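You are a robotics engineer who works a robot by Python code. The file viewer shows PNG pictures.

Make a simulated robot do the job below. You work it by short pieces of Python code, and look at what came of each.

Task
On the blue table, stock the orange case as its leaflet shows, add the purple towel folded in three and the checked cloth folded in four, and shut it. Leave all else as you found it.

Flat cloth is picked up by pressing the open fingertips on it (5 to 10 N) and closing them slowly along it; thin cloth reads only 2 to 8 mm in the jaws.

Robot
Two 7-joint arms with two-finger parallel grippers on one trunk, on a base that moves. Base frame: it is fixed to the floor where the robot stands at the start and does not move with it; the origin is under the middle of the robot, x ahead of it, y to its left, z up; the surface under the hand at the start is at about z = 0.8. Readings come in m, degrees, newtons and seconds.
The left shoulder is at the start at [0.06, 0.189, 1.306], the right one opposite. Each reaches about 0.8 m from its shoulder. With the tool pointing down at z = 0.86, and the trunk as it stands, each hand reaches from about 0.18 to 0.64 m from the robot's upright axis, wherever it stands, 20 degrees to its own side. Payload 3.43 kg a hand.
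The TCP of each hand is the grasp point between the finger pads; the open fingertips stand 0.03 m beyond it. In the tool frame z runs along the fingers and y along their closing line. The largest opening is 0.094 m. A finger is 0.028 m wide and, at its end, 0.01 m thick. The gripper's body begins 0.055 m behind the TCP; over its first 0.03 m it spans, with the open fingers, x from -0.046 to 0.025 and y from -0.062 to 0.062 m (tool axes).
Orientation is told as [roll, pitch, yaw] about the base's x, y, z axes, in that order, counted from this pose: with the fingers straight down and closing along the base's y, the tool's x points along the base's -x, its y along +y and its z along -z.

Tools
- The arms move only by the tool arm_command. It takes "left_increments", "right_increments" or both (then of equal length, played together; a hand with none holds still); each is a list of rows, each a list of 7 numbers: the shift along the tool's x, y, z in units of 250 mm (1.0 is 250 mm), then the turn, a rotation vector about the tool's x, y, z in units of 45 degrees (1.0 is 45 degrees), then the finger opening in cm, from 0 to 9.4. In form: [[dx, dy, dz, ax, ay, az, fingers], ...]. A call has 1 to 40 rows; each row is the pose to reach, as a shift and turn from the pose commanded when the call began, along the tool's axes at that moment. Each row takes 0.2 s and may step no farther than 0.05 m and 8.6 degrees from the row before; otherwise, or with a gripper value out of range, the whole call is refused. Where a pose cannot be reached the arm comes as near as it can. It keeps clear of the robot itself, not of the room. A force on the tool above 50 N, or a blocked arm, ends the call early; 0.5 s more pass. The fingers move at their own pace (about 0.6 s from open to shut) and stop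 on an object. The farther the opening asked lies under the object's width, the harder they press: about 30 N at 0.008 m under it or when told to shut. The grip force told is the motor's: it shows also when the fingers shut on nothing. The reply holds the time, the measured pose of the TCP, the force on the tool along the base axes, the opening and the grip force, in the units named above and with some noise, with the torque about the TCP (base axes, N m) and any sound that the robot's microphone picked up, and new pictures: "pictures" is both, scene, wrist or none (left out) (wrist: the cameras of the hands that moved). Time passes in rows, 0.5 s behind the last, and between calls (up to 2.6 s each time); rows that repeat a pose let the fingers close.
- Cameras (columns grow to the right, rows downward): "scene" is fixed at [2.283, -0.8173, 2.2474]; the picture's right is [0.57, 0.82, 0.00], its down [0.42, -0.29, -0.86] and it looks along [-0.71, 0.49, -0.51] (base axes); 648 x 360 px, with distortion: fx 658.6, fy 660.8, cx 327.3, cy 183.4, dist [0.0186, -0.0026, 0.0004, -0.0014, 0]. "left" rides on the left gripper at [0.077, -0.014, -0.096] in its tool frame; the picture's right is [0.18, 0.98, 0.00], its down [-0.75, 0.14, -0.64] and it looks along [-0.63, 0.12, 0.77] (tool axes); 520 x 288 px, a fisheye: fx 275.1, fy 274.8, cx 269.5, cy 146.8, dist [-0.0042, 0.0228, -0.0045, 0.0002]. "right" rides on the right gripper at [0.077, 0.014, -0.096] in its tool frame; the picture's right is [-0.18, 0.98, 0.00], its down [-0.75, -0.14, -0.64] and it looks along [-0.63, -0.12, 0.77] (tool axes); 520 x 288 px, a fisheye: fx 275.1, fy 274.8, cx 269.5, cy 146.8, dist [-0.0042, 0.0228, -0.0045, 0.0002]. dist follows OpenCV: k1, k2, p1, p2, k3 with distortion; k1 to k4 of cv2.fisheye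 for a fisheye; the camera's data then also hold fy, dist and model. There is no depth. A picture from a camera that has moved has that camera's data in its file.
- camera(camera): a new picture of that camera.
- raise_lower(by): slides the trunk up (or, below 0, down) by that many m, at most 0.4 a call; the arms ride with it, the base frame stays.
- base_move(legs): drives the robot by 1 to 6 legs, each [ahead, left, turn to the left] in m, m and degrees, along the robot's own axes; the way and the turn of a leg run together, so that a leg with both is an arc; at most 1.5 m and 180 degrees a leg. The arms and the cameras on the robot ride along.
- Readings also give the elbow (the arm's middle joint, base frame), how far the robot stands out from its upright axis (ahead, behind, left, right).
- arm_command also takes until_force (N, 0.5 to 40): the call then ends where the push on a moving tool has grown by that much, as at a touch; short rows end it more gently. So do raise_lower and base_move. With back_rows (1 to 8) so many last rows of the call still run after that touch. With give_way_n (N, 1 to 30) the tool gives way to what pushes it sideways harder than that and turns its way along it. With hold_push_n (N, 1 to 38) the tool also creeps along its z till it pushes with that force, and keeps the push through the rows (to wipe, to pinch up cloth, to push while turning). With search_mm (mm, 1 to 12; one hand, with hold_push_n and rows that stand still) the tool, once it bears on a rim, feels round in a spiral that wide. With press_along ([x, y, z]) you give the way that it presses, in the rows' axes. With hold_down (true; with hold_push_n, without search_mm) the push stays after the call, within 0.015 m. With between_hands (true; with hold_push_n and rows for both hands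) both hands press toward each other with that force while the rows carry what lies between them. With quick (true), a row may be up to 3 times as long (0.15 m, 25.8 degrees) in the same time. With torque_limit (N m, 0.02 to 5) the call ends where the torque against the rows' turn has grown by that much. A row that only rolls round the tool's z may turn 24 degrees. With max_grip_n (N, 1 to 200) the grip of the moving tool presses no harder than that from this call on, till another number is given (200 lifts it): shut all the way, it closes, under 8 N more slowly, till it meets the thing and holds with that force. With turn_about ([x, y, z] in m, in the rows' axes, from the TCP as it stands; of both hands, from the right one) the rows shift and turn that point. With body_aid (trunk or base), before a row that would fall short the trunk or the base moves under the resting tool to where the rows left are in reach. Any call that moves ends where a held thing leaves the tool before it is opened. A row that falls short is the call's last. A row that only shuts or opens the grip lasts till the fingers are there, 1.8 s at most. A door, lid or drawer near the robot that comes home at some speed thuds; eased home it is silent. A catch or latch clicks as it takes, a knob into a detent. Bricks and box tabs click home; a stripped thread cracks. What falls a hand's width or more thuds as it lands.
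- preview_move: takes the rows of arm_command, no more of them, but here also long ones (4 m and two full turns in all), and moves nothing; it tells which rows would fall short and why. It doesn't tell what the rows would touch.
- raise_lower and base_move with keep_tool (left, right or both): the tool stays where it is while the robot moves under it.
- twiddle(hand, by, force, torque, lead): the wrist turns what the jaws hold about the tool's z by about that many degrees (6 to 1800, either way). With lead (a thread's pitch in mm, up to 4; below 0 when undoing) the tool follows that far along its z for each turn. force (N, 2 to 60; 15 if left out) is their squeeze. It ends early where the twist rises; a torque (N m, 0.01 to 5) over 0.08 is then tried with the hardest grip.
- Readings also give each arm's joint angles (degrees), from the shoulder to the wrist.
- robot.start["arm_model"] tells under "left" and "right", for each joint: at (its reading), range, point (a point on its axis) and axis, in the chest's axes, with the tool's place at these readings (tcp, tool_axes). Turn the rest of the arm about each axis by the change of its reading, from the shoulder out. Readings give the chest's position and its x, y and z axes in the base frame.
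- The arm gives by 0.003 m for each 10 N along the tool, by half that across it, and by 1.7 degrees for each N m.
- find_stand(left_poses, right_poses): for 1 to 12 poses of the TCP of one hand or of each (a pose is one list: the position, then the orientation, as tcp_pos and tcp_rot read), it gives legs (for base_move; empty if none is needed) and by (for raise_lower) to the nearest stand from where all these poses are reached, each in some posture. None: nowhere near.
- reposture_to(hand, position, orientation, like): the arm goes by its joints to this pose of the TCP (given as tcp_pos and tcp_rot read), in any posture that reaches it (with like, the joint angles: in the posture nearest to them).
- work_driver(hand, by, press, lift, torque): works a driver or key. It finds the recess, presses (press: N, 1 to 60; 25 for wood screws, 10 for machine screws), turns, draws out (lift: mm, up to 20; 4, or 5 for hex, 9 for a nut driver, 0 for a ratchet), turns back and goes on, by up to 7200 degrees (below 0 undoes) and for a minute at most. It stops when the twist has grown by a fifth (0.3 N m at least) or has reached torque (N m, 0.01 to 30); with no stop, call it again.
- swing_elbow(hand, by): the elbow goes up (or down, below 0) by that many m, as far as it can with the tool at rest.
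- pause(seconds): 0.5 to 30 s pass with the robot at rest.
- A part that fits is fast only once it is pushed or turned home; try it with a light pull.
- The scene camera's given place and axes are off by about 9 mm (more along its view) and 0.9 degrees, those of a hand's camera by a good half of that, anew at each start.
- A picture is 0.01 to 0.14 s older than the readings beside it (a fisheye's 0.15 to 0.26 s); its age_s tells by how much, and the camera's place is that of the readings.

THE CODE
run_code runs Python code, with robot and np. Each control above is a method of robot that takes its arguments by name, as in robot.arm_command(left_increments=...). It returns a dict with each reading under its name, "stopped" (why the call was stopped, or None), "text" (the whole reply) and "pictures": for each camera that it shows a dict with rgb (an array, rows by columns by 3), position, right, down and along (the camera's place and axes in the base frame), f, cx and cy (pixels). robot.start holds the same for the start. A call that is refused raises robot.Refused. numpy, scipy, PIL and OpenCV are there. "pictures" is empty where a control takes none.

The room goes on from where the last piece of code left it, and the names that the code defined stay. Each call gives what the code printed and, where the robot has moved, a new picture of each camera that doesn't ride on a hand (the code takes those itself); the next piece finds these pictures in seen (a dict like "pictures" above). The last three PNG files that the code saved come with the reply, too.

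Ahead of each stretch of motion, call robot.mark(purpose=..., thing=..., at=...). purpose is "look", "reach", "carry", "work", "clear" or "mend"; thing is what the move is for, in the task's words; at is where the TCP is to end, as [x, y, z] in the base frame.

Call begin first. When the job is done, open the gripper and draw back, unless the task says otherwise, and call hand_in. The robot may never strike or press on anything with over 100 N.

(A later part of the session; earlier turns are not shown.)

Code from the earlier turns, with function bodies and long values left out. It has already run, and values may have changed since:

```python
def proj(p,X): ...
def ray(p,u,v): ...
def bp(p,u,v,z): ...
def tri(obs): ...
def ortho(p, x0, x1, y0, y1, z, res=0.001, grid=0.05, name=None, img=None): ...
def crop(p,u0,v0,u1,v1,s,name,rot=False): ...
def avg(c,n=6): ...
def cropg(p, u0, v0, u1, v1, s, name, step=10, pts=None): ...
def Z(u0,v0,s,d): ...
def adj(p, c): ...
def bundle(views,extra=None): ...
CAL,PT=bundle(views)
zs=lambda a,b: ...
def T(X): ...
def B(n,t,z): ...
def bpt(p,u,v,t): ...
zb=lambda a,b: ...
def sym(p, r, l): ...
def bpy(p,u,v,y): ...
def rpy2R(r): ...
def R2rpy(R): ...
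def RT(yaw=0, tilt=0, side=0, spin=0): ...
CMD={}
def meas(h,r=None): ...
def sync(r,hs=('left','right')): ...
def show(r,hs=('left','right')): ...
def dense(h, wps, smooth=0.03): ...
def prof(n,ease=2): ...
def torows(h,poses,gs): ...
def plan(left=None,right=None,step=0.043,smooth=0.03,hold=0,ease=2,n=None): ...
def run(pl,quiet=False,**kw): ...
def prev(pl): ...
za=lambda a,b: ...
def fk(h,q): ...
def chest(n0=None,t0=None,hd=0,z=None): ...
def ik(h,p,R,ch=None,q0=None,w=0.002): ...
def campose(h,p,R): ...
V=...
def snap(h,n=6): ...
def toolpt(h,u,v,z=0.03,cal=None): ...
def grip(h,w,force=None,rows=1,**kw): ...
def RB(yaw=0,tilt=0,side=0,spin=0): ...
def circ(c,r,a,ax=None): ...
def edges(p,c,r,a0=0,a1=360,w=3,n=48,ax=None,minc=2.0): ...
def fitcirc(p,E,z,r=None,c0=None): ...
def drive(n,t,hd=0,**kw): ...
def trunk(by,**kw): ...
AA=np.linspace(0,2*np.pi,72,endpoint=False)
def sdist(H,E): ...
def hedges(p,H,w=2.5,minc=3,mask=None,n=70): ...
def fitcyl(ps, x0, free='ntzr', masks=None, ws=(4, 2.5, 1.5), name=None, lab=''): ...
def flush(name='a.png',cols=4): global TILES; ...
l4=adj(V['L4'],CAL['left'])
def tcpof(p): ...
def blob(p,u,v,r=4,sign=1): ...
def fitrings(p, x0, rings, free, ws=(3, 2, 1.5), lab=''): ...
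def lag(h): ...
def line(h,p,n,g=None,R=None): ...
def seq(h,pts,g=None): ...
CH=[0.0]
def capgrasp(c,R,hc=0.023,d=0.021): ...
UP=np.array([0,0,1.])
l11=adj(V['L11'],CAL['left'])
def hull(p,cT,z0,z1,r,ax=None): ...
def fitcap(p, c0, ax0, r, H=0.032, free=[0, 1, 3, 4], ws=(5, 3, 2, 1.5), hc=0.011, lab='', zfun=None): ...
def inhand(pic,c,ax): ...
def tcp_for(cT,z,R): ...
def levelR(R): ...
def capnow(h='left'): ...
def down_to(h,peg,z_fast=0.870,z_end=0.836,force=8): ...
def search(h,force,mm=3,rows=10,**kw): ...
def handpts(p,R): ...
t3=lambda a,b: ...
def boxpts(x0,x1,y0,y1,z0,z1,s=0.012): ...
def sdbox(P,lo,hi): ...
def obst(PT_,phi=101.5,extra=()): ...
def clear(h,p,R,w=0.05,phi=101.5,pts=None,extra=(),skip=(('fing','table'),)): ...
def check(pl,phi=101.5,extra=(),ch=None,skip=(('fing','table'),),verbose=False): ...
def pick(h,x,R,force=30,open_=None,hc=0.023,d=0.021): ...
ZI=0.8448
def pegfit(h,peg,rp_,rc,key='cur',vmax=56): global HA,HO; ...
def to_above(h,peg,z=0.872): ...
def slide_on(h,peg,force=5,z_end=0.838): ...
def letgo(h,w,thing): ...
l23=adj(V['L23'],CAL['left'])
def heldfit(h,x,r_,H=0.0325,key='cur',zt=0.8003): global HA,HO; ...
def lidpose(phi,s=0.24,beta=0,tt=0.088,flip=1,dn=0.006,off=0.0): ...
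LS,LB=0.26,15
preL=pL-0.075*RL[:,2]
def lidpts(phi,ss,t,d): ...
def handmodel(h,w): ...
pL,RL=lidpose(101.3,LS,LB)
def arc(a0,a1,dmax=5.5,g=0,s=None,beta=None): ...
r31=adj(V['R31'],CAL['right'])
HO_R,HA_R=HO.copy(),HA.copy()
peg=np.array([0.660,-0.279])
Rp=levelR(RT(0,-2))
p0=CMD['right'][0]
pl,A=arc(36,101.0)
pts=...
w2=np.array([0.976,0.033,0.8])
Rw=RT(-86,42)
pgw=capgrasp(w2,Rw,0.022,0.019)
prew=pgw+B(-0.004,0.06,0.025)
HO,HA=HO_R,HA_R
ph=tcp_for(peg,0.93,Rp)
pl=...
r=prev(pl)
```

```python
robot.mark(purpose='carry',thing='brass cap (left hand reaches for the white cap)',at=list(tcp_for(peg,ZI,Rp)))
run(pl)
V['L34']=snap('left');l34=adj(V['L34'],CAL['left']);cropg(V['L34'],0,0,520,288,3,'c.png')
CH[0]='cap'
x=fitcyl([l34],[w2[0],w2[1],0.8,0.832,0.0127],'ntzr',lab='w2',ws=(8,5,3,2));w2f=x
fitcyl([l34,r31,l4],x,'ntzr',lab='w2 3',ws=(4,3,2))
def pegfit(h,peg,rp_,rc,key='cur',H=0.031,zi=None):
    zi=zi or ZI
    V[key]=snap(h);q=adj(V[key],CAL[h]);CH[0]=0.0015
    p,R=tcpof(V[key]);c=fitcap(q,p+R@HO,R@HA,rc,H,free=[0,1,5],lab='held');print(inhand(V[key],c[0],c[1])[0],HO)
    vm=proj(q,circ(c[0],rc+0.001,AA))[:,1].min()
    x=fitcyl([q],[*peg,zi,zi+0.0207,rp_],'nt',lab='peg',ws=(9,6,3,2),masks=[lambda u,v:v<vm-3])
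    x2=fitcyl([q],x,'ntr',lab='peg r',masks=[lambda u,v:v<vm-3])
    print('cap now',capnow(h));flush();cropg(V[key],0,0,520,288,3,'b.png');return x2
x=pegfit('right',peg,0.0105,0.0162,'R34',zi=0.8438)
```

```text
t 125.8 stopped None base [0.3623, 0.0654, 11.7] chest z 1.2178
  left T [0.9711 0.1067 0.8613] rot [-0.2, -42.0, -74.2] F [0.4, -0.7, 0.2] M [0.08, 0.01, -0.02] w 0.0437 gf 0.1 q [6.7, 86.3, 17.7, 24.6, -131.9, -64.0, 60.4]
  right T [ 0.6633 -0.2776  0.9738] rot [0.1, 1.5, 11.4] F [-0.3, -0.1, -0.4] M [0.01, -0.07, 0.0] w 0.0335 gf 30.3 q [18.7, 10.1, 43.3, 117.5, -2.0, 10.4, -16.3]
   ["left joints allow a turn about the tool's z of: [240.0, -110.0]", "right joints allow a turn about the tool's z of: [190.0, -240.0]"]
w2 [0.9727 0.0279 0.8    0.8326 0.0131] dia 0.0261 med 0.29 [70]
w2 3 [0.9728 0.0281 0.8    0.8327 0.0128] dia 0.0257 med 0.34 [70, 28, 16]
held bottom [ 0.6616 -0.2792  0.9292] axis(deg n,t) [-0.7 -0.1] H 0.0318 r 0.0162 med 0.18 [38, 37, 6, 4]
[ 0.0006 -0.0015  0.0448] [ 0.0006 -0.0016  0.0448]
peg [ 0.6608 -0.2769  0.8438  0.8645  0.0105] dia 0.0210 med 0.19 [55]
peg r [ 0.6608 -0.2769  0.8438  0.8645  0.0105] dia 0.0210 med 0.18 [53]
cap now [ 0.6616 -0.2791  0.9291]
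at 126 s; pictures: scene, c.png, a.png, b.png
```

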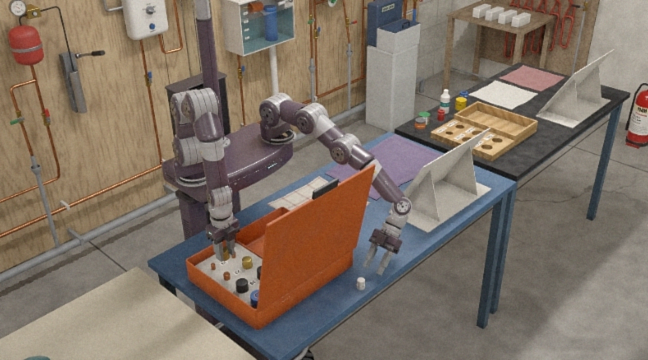

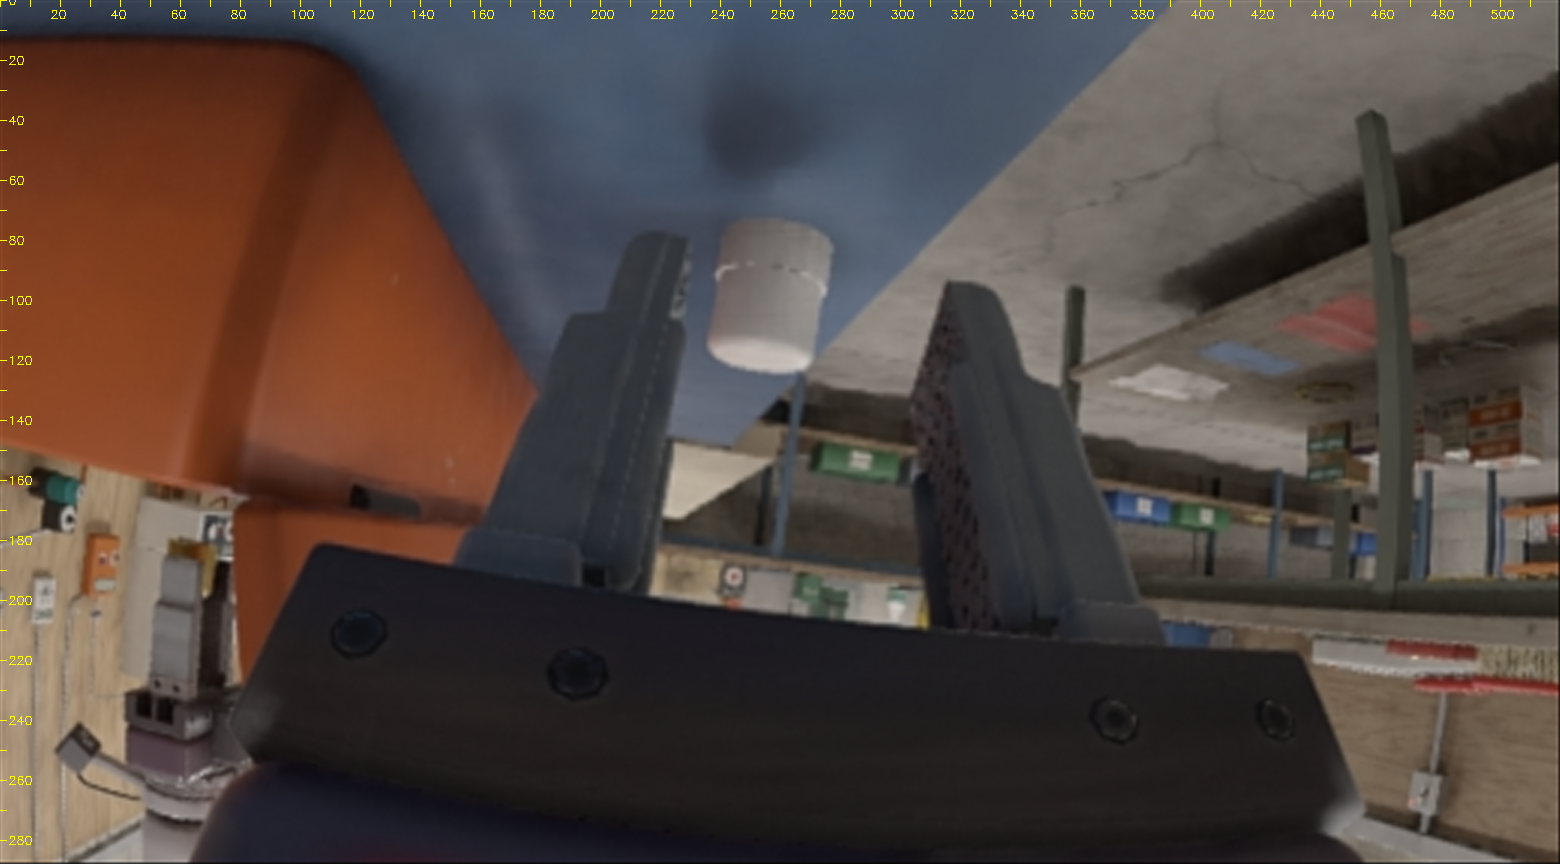

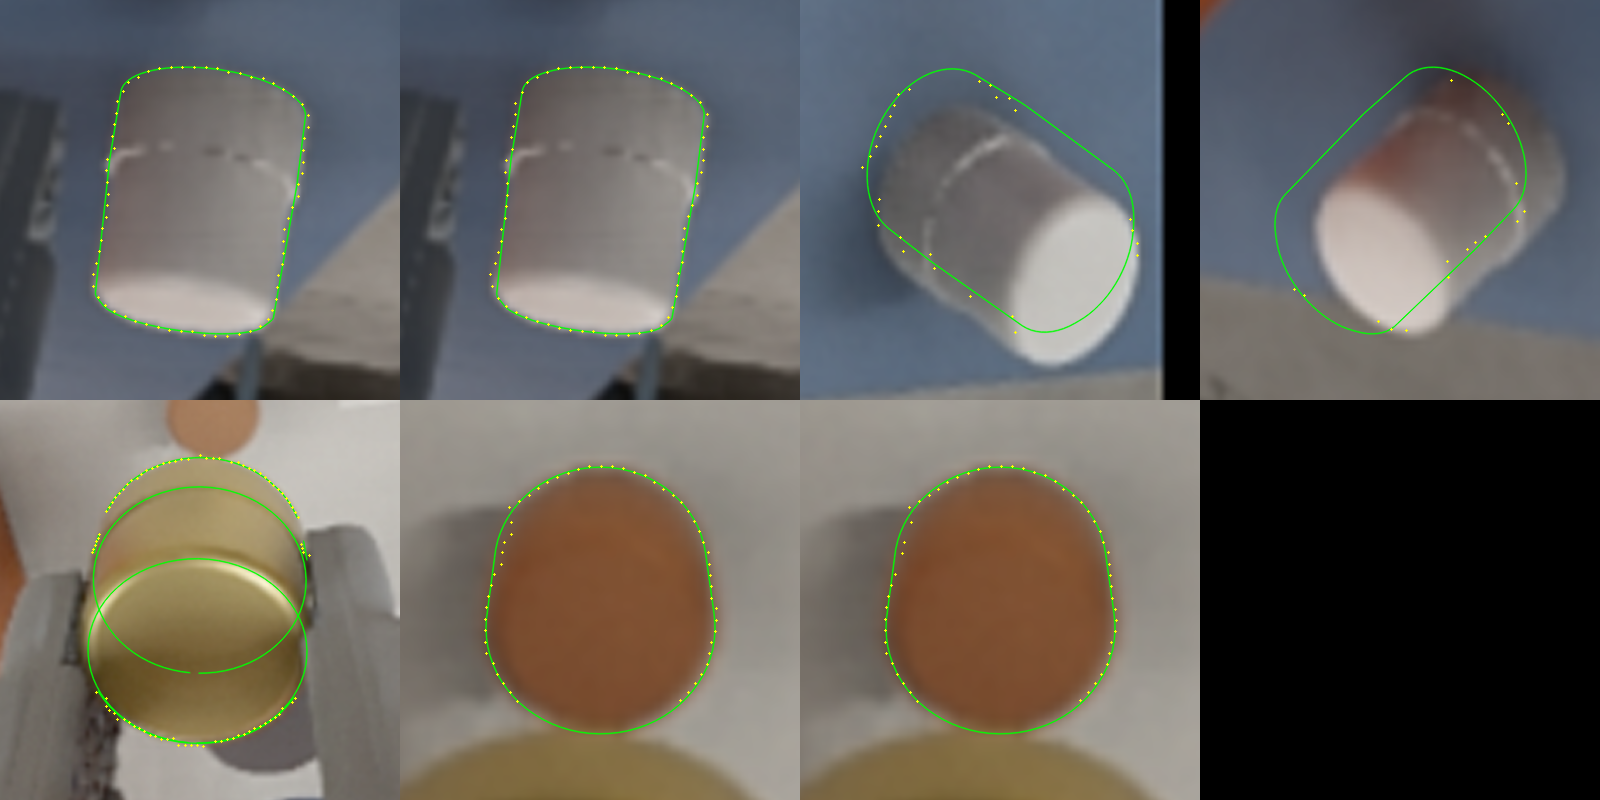

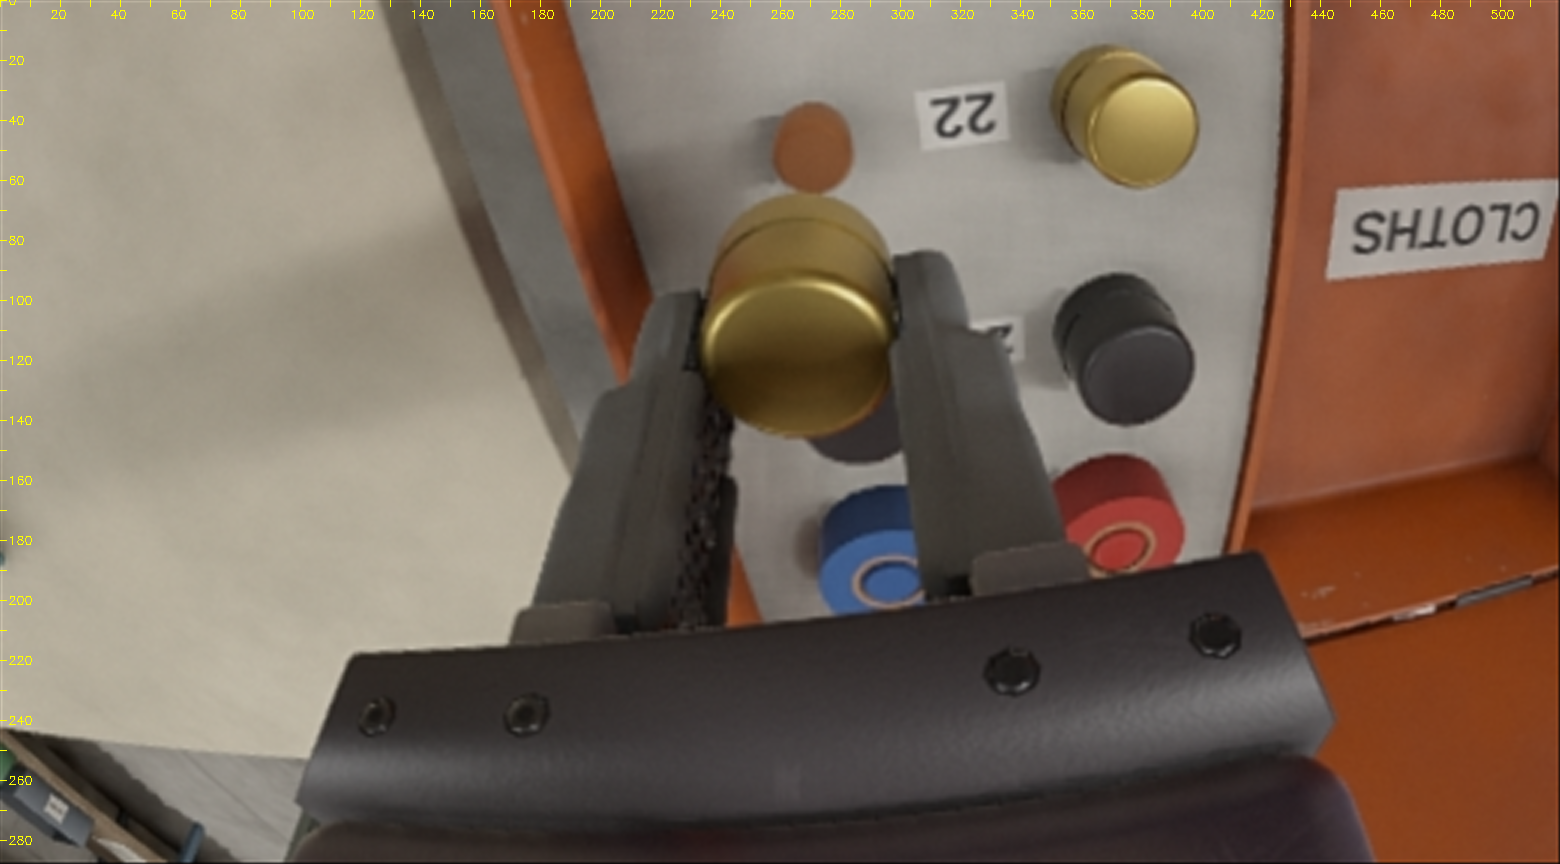

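```python
robot.mark(purpose='work',thing='brass cap',at=list(tcp_for(x[:2],ZI,Rp)))
to_above('right',x[:2],0.873)
x2=pegfit('right',x[:2],0.0105,0.0162,'R35',zi=0.8438)
tg=(x[:2]*0.6+x2[:2]*0.4)
if np.linalg.norm(x2[:2]-x[:2])<0.0025:
    r=slide_on('right',tg)
    V['R36']=snap('right');cropg(V['R36'],100,0,520,220,3,'c.png')
```

```text
above [ 0.6614 -0.2767  0.8724] peg [ 0.6608 -0.2769]
held bottom [ 0.6616 -0.2768  0.8723] axis(deg n,t) [-0.7 -0. ] H 0.0319 r 0.0162 med 0.20 [39, 37, 4, 4]
[ 0.0006 -0.0016  0.0448] [ 0.0006 -0.0016  0.0448]
peg [ 0.661  -0.2766  0.8438  0.8645  0.0105] dia 0.0210 med 0.11 [14]
peg r [ 0.6617 -0.2768  0.8438  0.8645  0.0112] dia 0.0224 med 0.09 [14]
cap now [ 0.6614 -0.2767  0.8724]
t 129.1 stopped None base [0.3623, 0.0654, 11.7] chest z 1.2178
  right T [ 0.6632 -0.2755  0.8866] rot [0.0, 1.6, 11.4] F [-0.6, 0.2, -0.3] M [-0.03, -0.1, 0.0] w 0.0335 gf 29.9 q [18.2, 19.1, 60.6, 99.6, -12.3, 2.1, -5.6]
   ["right joints allow a turn about the tool's z of: [190.0, -310.0]"]
cap [ 0.6614 -0.2771  0.8419]
at 129 s; pictures: scene, a.png, b.png, c.png
```

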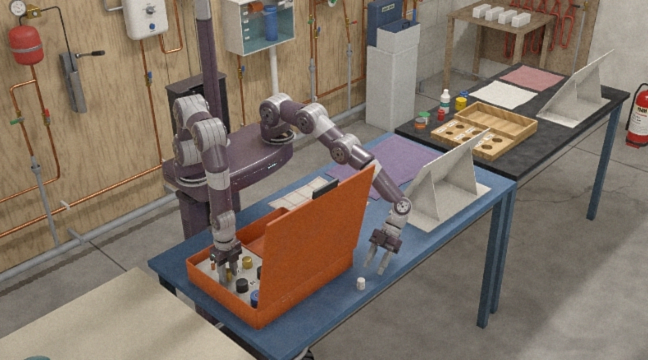

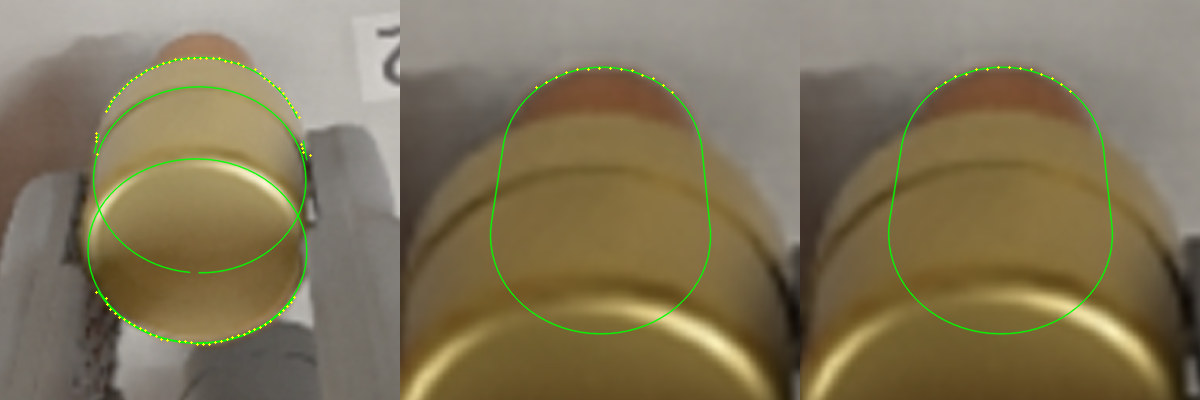

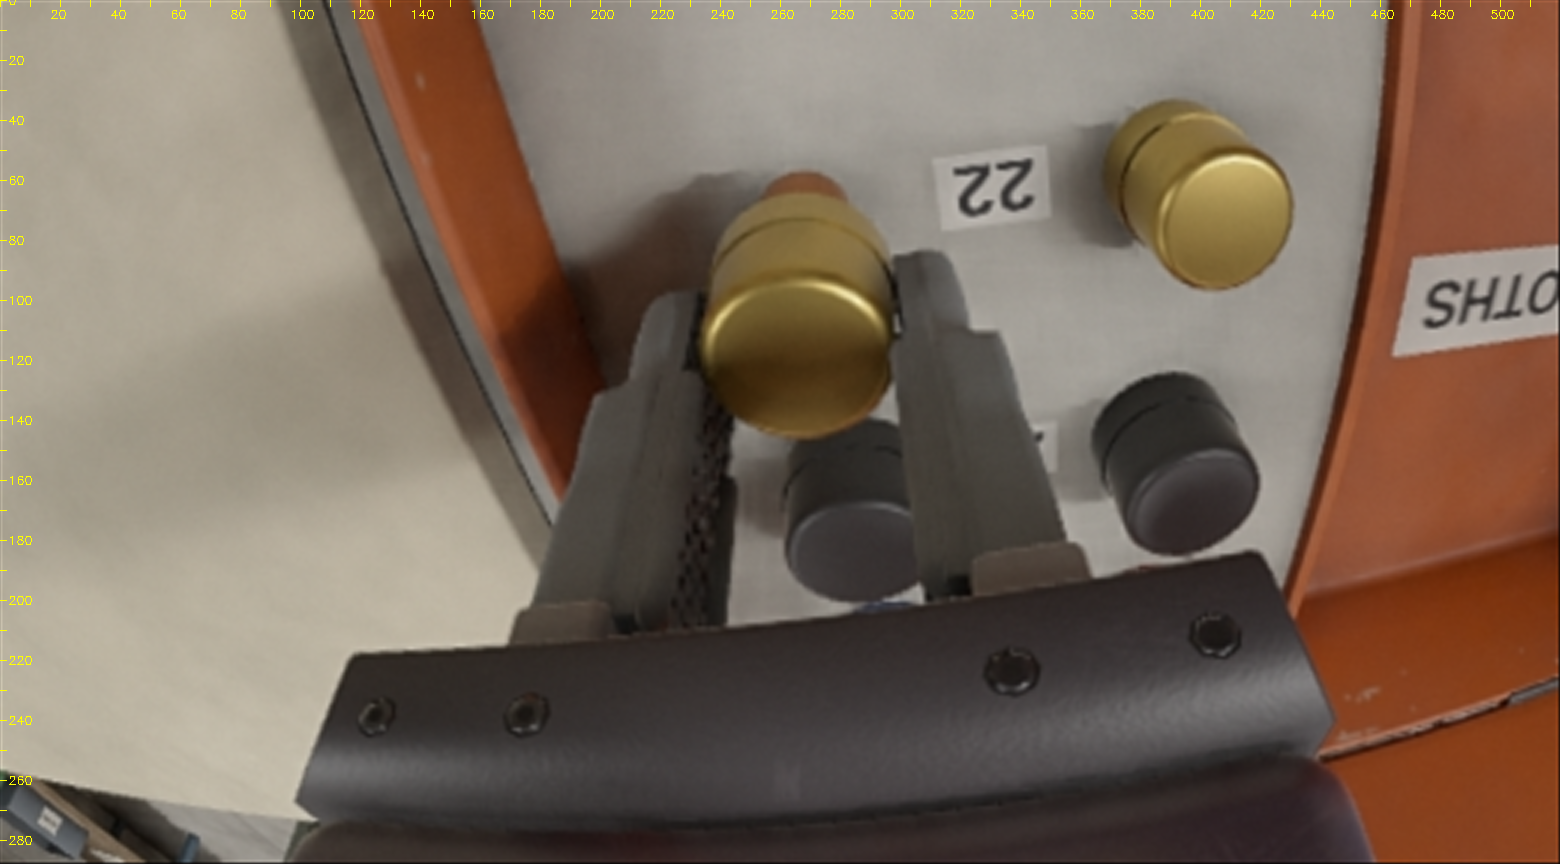

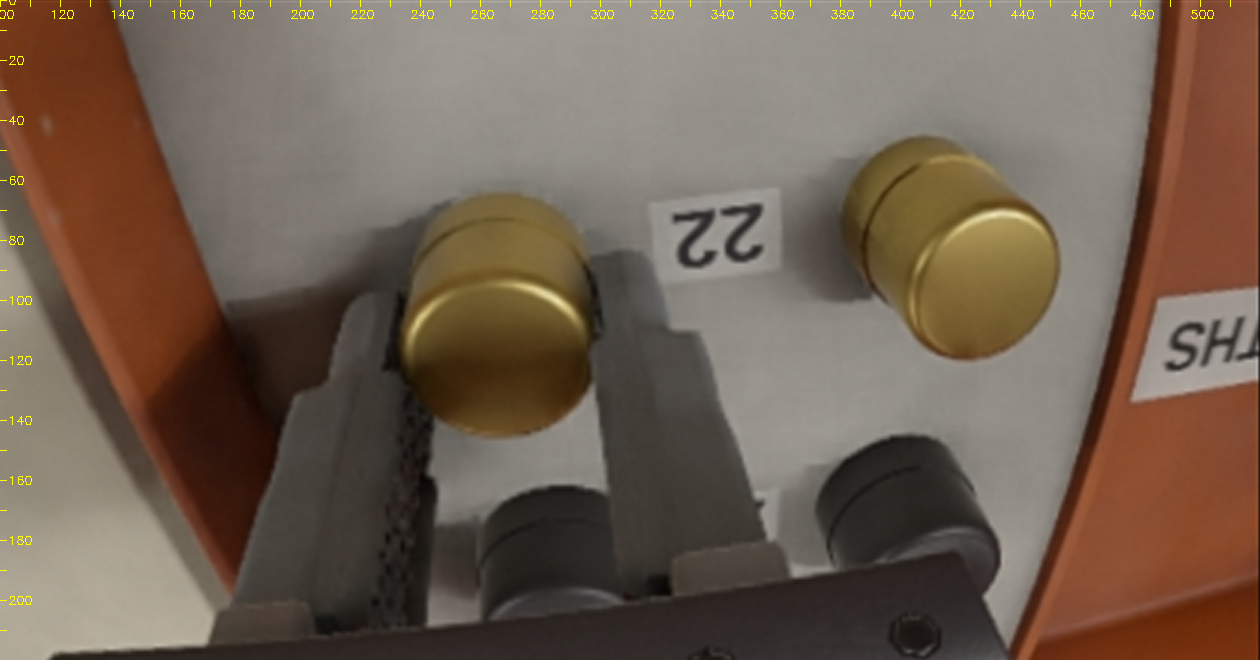

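```python
p0=CMD['right'][0];robot.mark(purpose='clear',thing='brass cap',at=list(B(0.66,-0.47,1.06)))
run(seq('right',[p0-0.001*UP],4.6),quiet=True)
w2=np.array([0.9727,0.032,0.801]);pgw=B(w2[0],w2[1],w2[2]+0.022)-0.019*Rw[:,2];e=lag('left');print(T(e))
robot.mark(purpose='reach',thing='white cap',at=list(pgw))
p0=CMD['right'][0]
pl=plan(right=[(p0+0.09*UP,None),(B(0.66,-0.47,1.06),RT(-15,0),6.0)],left=[(pgw+e+B(-0.001,0.025,0.008),Rw,4.4),(pgw+e,Rw,4.4)],smooth=0.03)
check(pl);r=prev(pl);assert 'every row' in r['text']
run(pl)
r=grip('left',0,force=30)
V['L37']=snap('left');l37=adj(V['L37'],CAL['left']);cropg(V['L37'],170,20,380,170,6,'b.png')
```

```text
[-0.0002 -0.0009 -0.0003]
left clearance [(0.014, 'body-lid', 6), (0.015, 'body-lid', 7), (0.015, 'body-lid', 8), (0.016, 'body-lid', 5)]
right clearance [(0.015, 'fing-case', 0), (0.023, 'fing-case', 1), (0.049, 'fing-case', 2), (0.069, 'fing-case', 3)]
10 rows: every row is in reach
t 133.2 stopped None base [0.3623, 0.0653, 11.7] chest z 1.2197
  left T [0.9718 0.0443 0.8369] rot [-0.1, -42.0, -74.2] F [0.5, -0.8, 0.1] M [0.08, 0.03, -0.03] w 0.0437 gf 0.1 q [0.1, 93.8, 13.8, 20.1, -129.9, -60.6, 64.9]
  right T [ 0.6597 -0.47    1.0579] rot [0.1, -0.4, -3.6] F [-0.4, 0.1, 0.2] M [-0.01, -0.06, -0.01] w 0.0606 gf 0.1 q [50.0, 14.4, 28.5, 102.3, 0.7, 34.4, -35.1]
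   ["left joints allow a turn about the tool's z of: [240.0, -110.0]", "right joints allow a turn about the tool's z of: [200.0, -130.0]"]
t 133.8 stopped None base [0.3623, 0.0654, 11.7] chest z 1.2197
  left T [0.9718 0.0447 0.8368] rot [-0.2, -41.9, -74.1] F [0.3, -1.1, 0.5] M [0.12, 0.01, -0.01] w 0.0265 gf 30.4 q [0.1, 93.9, 13.6, 20.1, -130.0, -60.7, 65.1]
   ["left joints allow a turn about the tool's z of: [240.0, -110.0]"]
at 134 s; pictures: scene, b.png
```

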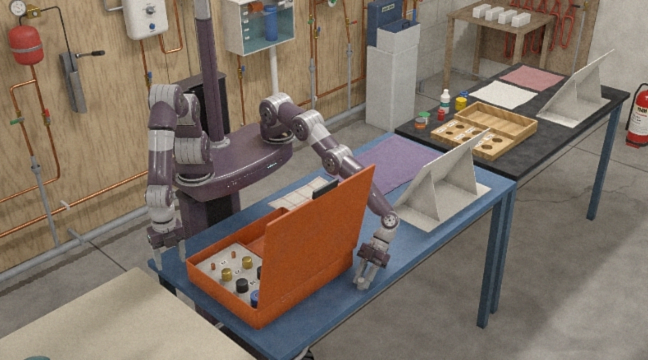

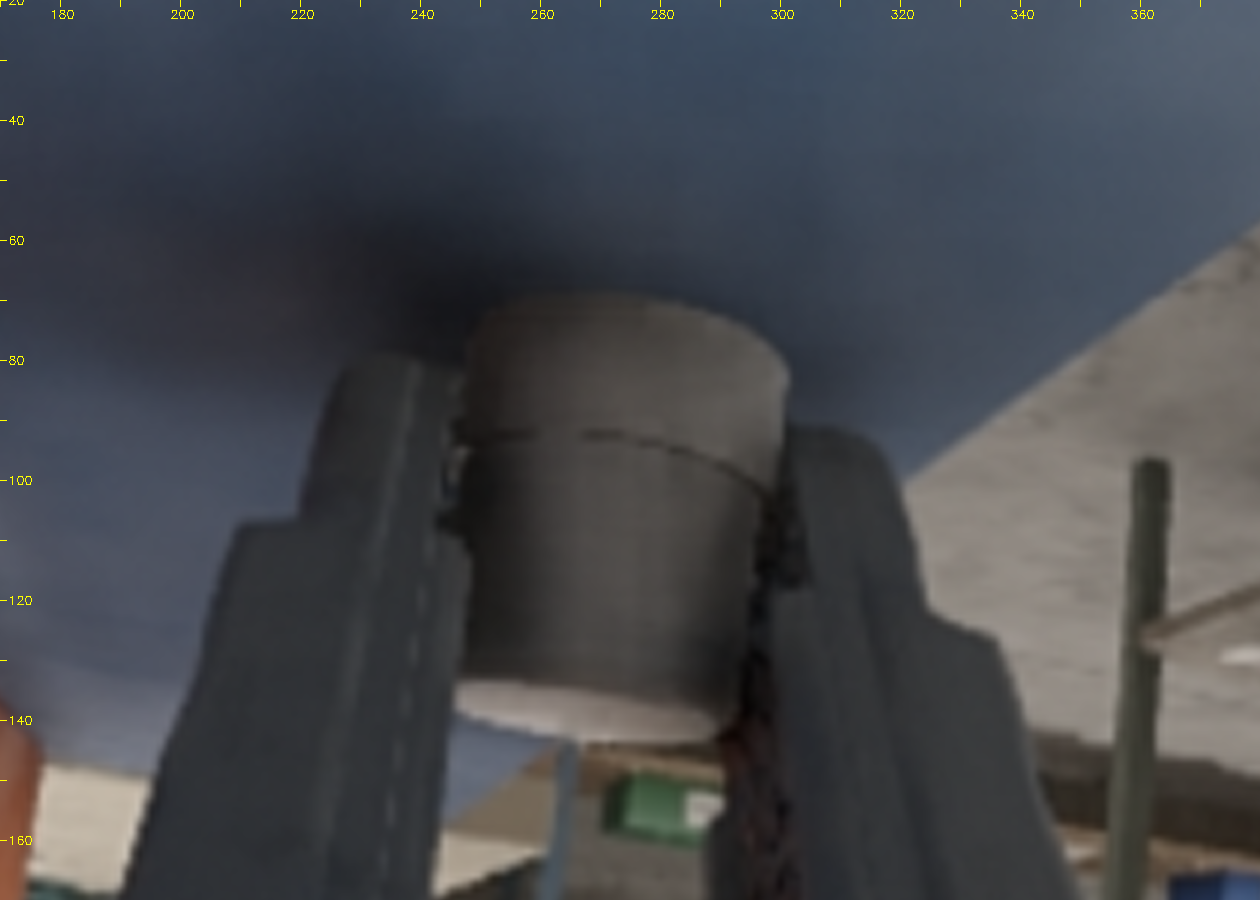

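```python
for H in [0.0315,0.032,0.0325]:
    a=fitcap(l34,B(0.9727,0.032,0.801),UP,0.0128,H,free=[0,1,2],lab=f'l34 {H}',ws=(5,3,2,1.5))
    b=fitcap(l37,B(0.9727,0.032,0.801),UP,0.0128,H,free=[0,1,2],lab=f'l37 {H}',ws=(5,3,2,1.5))
flush(cols=2)
l25=adj(V['L25'],CAL['left']);l26=adj(V['L26'],CAL['left']);l27=adj(V['L27'],CAL['left']);CH[0]=0.0015
p15R=fitcyl([l25],[0.585,-0.279,ZI,ZI+0.0207,0.007],'ntr',lab='15R',ws=(9,6,3,2));fitcyl([l26],p15R,'ntr',lab='15R')
p15L=fitcyl([l27],[0.585,-0.191,ZI,ZI+0.0207,p15R[4]],'nt',lab='15L',ws=(9,6,3,2));flush('b.png')
```

```text
l34 0.0315 bottom [0.972  0.0346 0.8029] axis(deg n,t) [0. 0.] H 0.0315 r 0.0128 med 0.19 [40, 40, 6, 6]
l37 0.0315 bottom [0.9733 0.0346 0.8024] axis(deg n,t) [0. 0.] H 0.0315 r 0.0128 med 0.19 [40, 40, 5, 6]
l34 0.032 bottom [0.9724 0.0327 0.802 ] axis(deg n,t) [0. 0.] H 0.0320 r 0.0128 med 0.19 [40, 40, 6, 6]
l37 0.032 bottom [0.9736 0.0331 0.8017] axis(deg n,t) [0. 0.] H 0.0320 r 0.0128 med 0.15 [40, 40, 5, 6]
l34 0.0325 bottom [0.9726 0.0305 0.801 ] axis(deg n,t) [0. 0.] H 0.0325 r 0.0128 med 0.12 [40, 40, 6, 6]
l37 0.0325 bottom [0.9739 0.0316 0.8009] axis(deg n,t) [0. 0.] H 0.0325 r 0.0128 med 0.18 [40, 40, 6, 5]
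15R [ 0.5856 -0.2788  0.8448  0.8655  0.0073] dia 0.0146 med 0.11 [63]
15R [ 0.585  -0.2777  0.8448  0.8655  0.0073] dia 0.0146 med 0.10 [61]
15L [ 0.5846 -0.1902  0.8448  0.8655  0.0073] dia 0.0146 med 0.14 [35]
at 134 s; pictures: a.png, b.png
```

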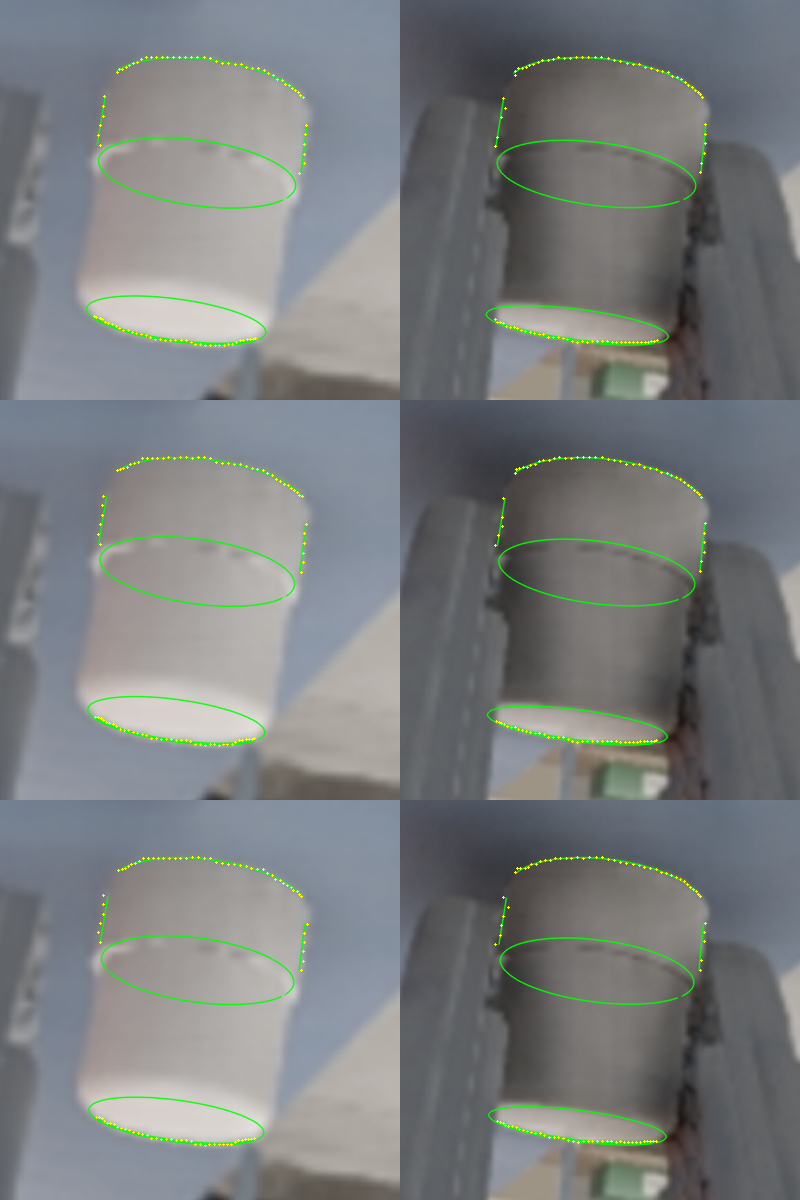

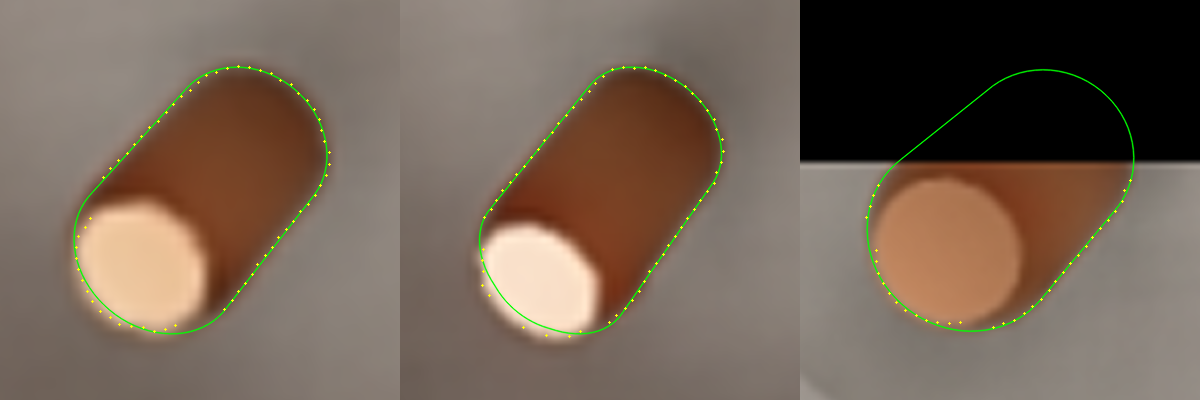

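```python
b=fitcap(l37,B(0.9736,0.0331,0.8017),UP,0.0128,0.032,free=[0,1,2],lab='l37',ws=(3,2,1.5));TILES=[]
HO,HA=inhand(V['L37'],b[0],b[1]);print(HO,HA)
peg=np.array([0.5846,-0.1905]);Rp=levelR(RT(-104,42))
p0=CMD['left'][0];ph=tcp_for(peg,0.895,Rp)
pl=plan(left=[(p0+B(0,0.03,0.018),None),(B(0.965,0.165,0.90),None),(B(0.82,0.16,0.97),RT(-90,42)),(B(0.66,-0.08,0.975),RT(-100,42)),(ph+B(0.003,0.012,0.025),Rp),(ph,Rp)],smooth=0.035,hold=1)
check(pl);r=prev(pl)
print(proj(campose('left',ph,Rp),[B(*peg,0.866),B(*peg,ZI)]))
pe=tcp_for(peg,ZI,Rp);q,e,pts=ik('left',pe,Rp,q0=[-50,20,50,100,-108,-35,60]);print(q,e,clear('left',pe,Rp,0.04,pts=pts),T(pts[5]))
full={'left':(pl['left'][0]+[(pe,Rp)],pl['left'][1]+[0])};prev(full);
```

```text
l37 bottom [0.9736 0.0332 0.8016] axis(deg n,t) [0. 0.] H 0.0320 r 0.0128 med 0.15 [40, 40, 5, 6]
[0.0147 0.0009 0.0341] [-0.6684 -0.0012 -0.7438]
left clearance [(0.014, 'body-lid', 0), (0.017, 'body-lid', 1), (0.032, 'body-lid', 2), (0.032, 'fing-lid', 5)]
20 rows: every row is in reach
[[282.3406  33.2042]
 [286.1074   4.5264]]
[-49.4846  26.5049  75.9854  68.1063 -64.3853 -37.187   12.6969] 0.0002635322913519687 [(0.006, 'fing-case'), (0.027, 'body-case'), (0.055, 'cam-case')] [ 0.6201 -0.0458  1.0324]
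21 rows: every row is in reach
at 134 s; pictures: scene
```

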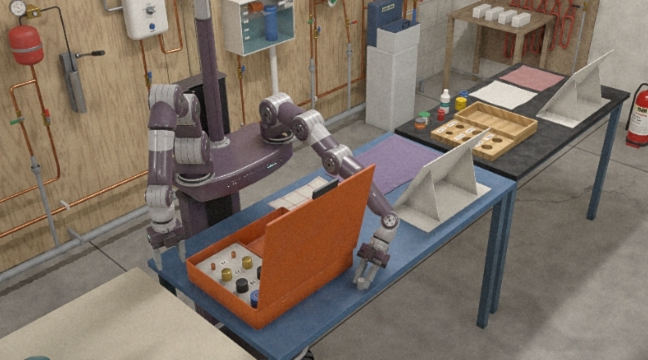

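```python
robot.mark(purpose='carry',thing='white cap',at=list(pe))
run(pl)
x=pegfit('left',peg,0.0073,0.0128,'L38',H=0.032)
```

```text
t 138.0 stopped None base [0.3623, 0.0654, 11.7] chest z 1.2177
  left T [ 0.5863 -0.1782  0.9312] rot [-0.3, -41.9, -92.2] F [0.4, -0.8, 0.4] M [0.12, 0.01, -0.04] w 0.0265 gf 30.0 q [-49.4, 9.2, 83.7, 69.8, -75.1, -34.5, 25.7]
   ["left joints allow a turn about the tool's z of: [200.0, -70.0]"]
held bottom [ 0.5837 -0.1894  0.8959] axis(deg n,t) [-0.  -0.1] H 0.0319 r 0.0128 med 0.10 [39, 22, 4, 6]
[0.0147 0.0008 0.0341] [0.0147 0.0009 0.0341]
peg [ 0.5844 -0.1909  0.8448  0.8655  0.0073] dia 0.0146 med 0.17 [55]
peg r [ 0.5844 -0.1909  0.8448  0.8655  0.0073] dia 0.0145 med 0.11 [51]
cap now [ 0.5841 -0.1899  0.896 ]
at 138 s; pictures: scene, a.png, b.png
```

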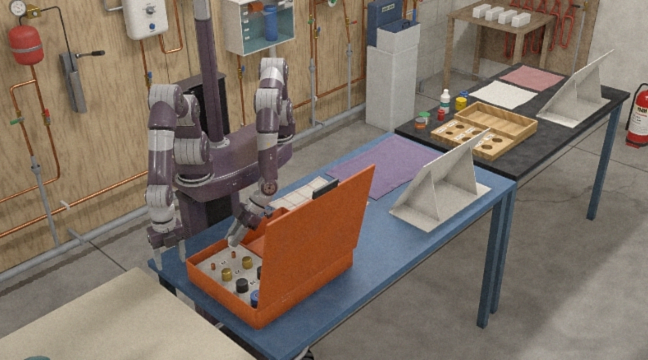

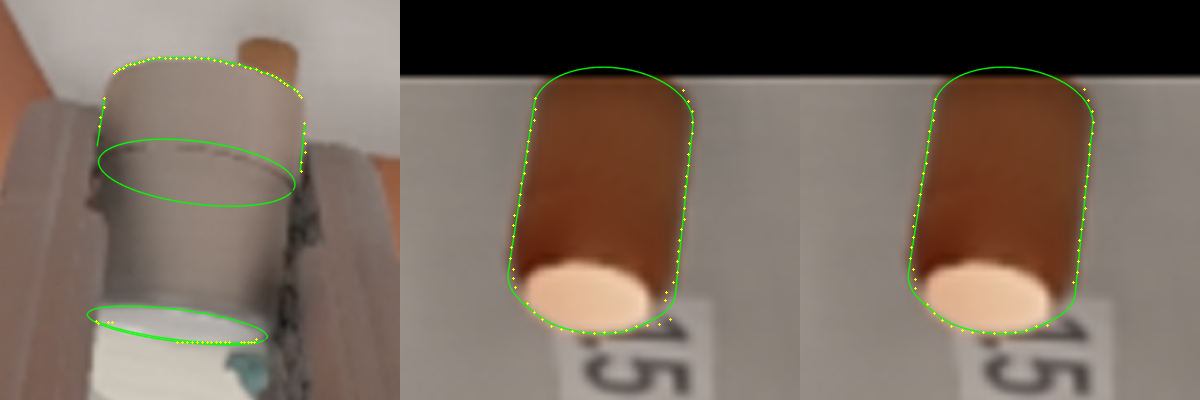

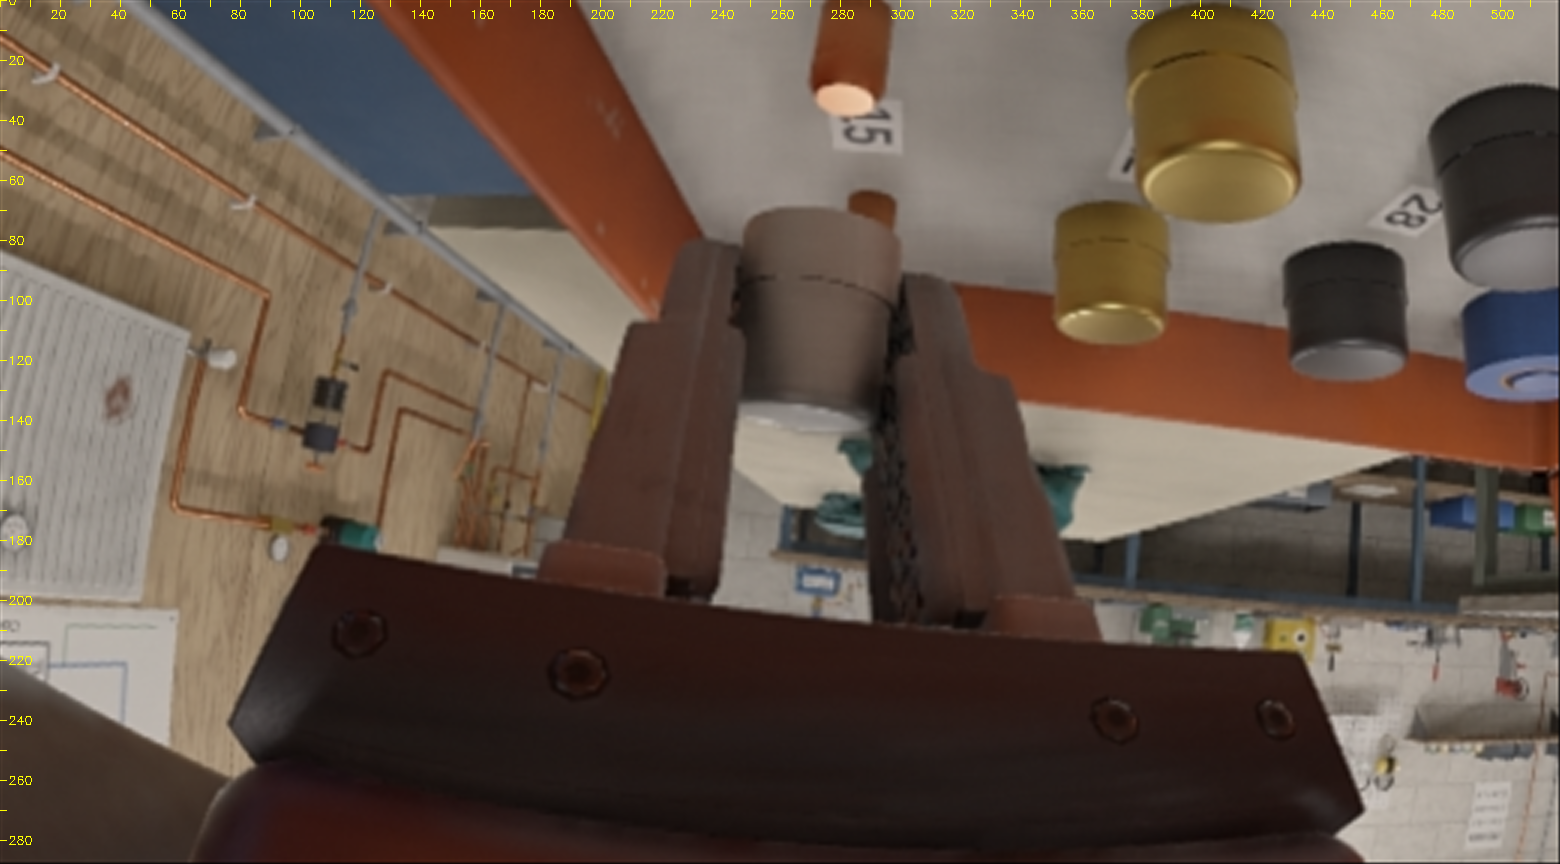

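```python
robot.mark(purpose='work',thing='white cap',at=list(tcp_for(x[:2],ZI,Rp)))
to_above('left',x[:2],0.873)
x2=pegfit('left',x[:2],0.0073,0.0128,'L39',H=0.032)
tg=(x[:2]*0.6+x2[:2]*0.4)
if np.linalg.norm(x2[:2]-x[:2])<0.0025:
    r=slide_on('left',tg,force=4)
    V['L40']=snap('left');cropg(V['L40'],100,0,520,220,3,'c.png')
```

```text
above [ 0.5849 -0.1907  0.872 ] peg [ 0.5844 -0.1909]
held bottom [ 0.5849 -0.1901  0.8721] axis(deg n,t) [-0.1 -0.1] H 0.0320 r 0.0128 med 0.18 [35, 40, 5, 6]
[0.0148 0.0007 0.0341] [0.0147 0.0009 0.0341]
peg [ 0.5854 -0.1901  0.8448  0.8655  0.0073] dia 0.0146 med 0.10 [51]
peg r [ 0.5854 -0.1901  0.8448  0.8655  0.0073] dia 0.0146 med 0.11 [51]
cap now [ 0.5849 -0.1907  0.872 ]
t 141.9 stopped stopped in row 8 (left hand): the force on the tool changed by as much as was asked; the commanded pose now lies on the row's line, as far along as the tool got base [0.3623, 0.0654, 11.7] chest z 1.2195
  left T [ 0.5871 -0.1795  0.8809] rot [-0.2, -41.9, -92.3] F [0.5, -0.9, 0.3] M [0.14, 0.02, -0.05] w 0.0265 gf 30.0 q [-49.4, 23.1, 82.0, 62.7, -68.2, -36.1, 17.3]
   ["left joints allow a turn about the tool's z of: [200.0, -170.0]", "stopped in row 8 (left hand): the force on the tool changed by as much as was asked; the commanded pose now lies on the row's line, as far along as the tool got"]
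cap [ 0.5849 -0.1912  0.8457]
at 142 s; pictures: scene, a.png, b.png, c.png
```

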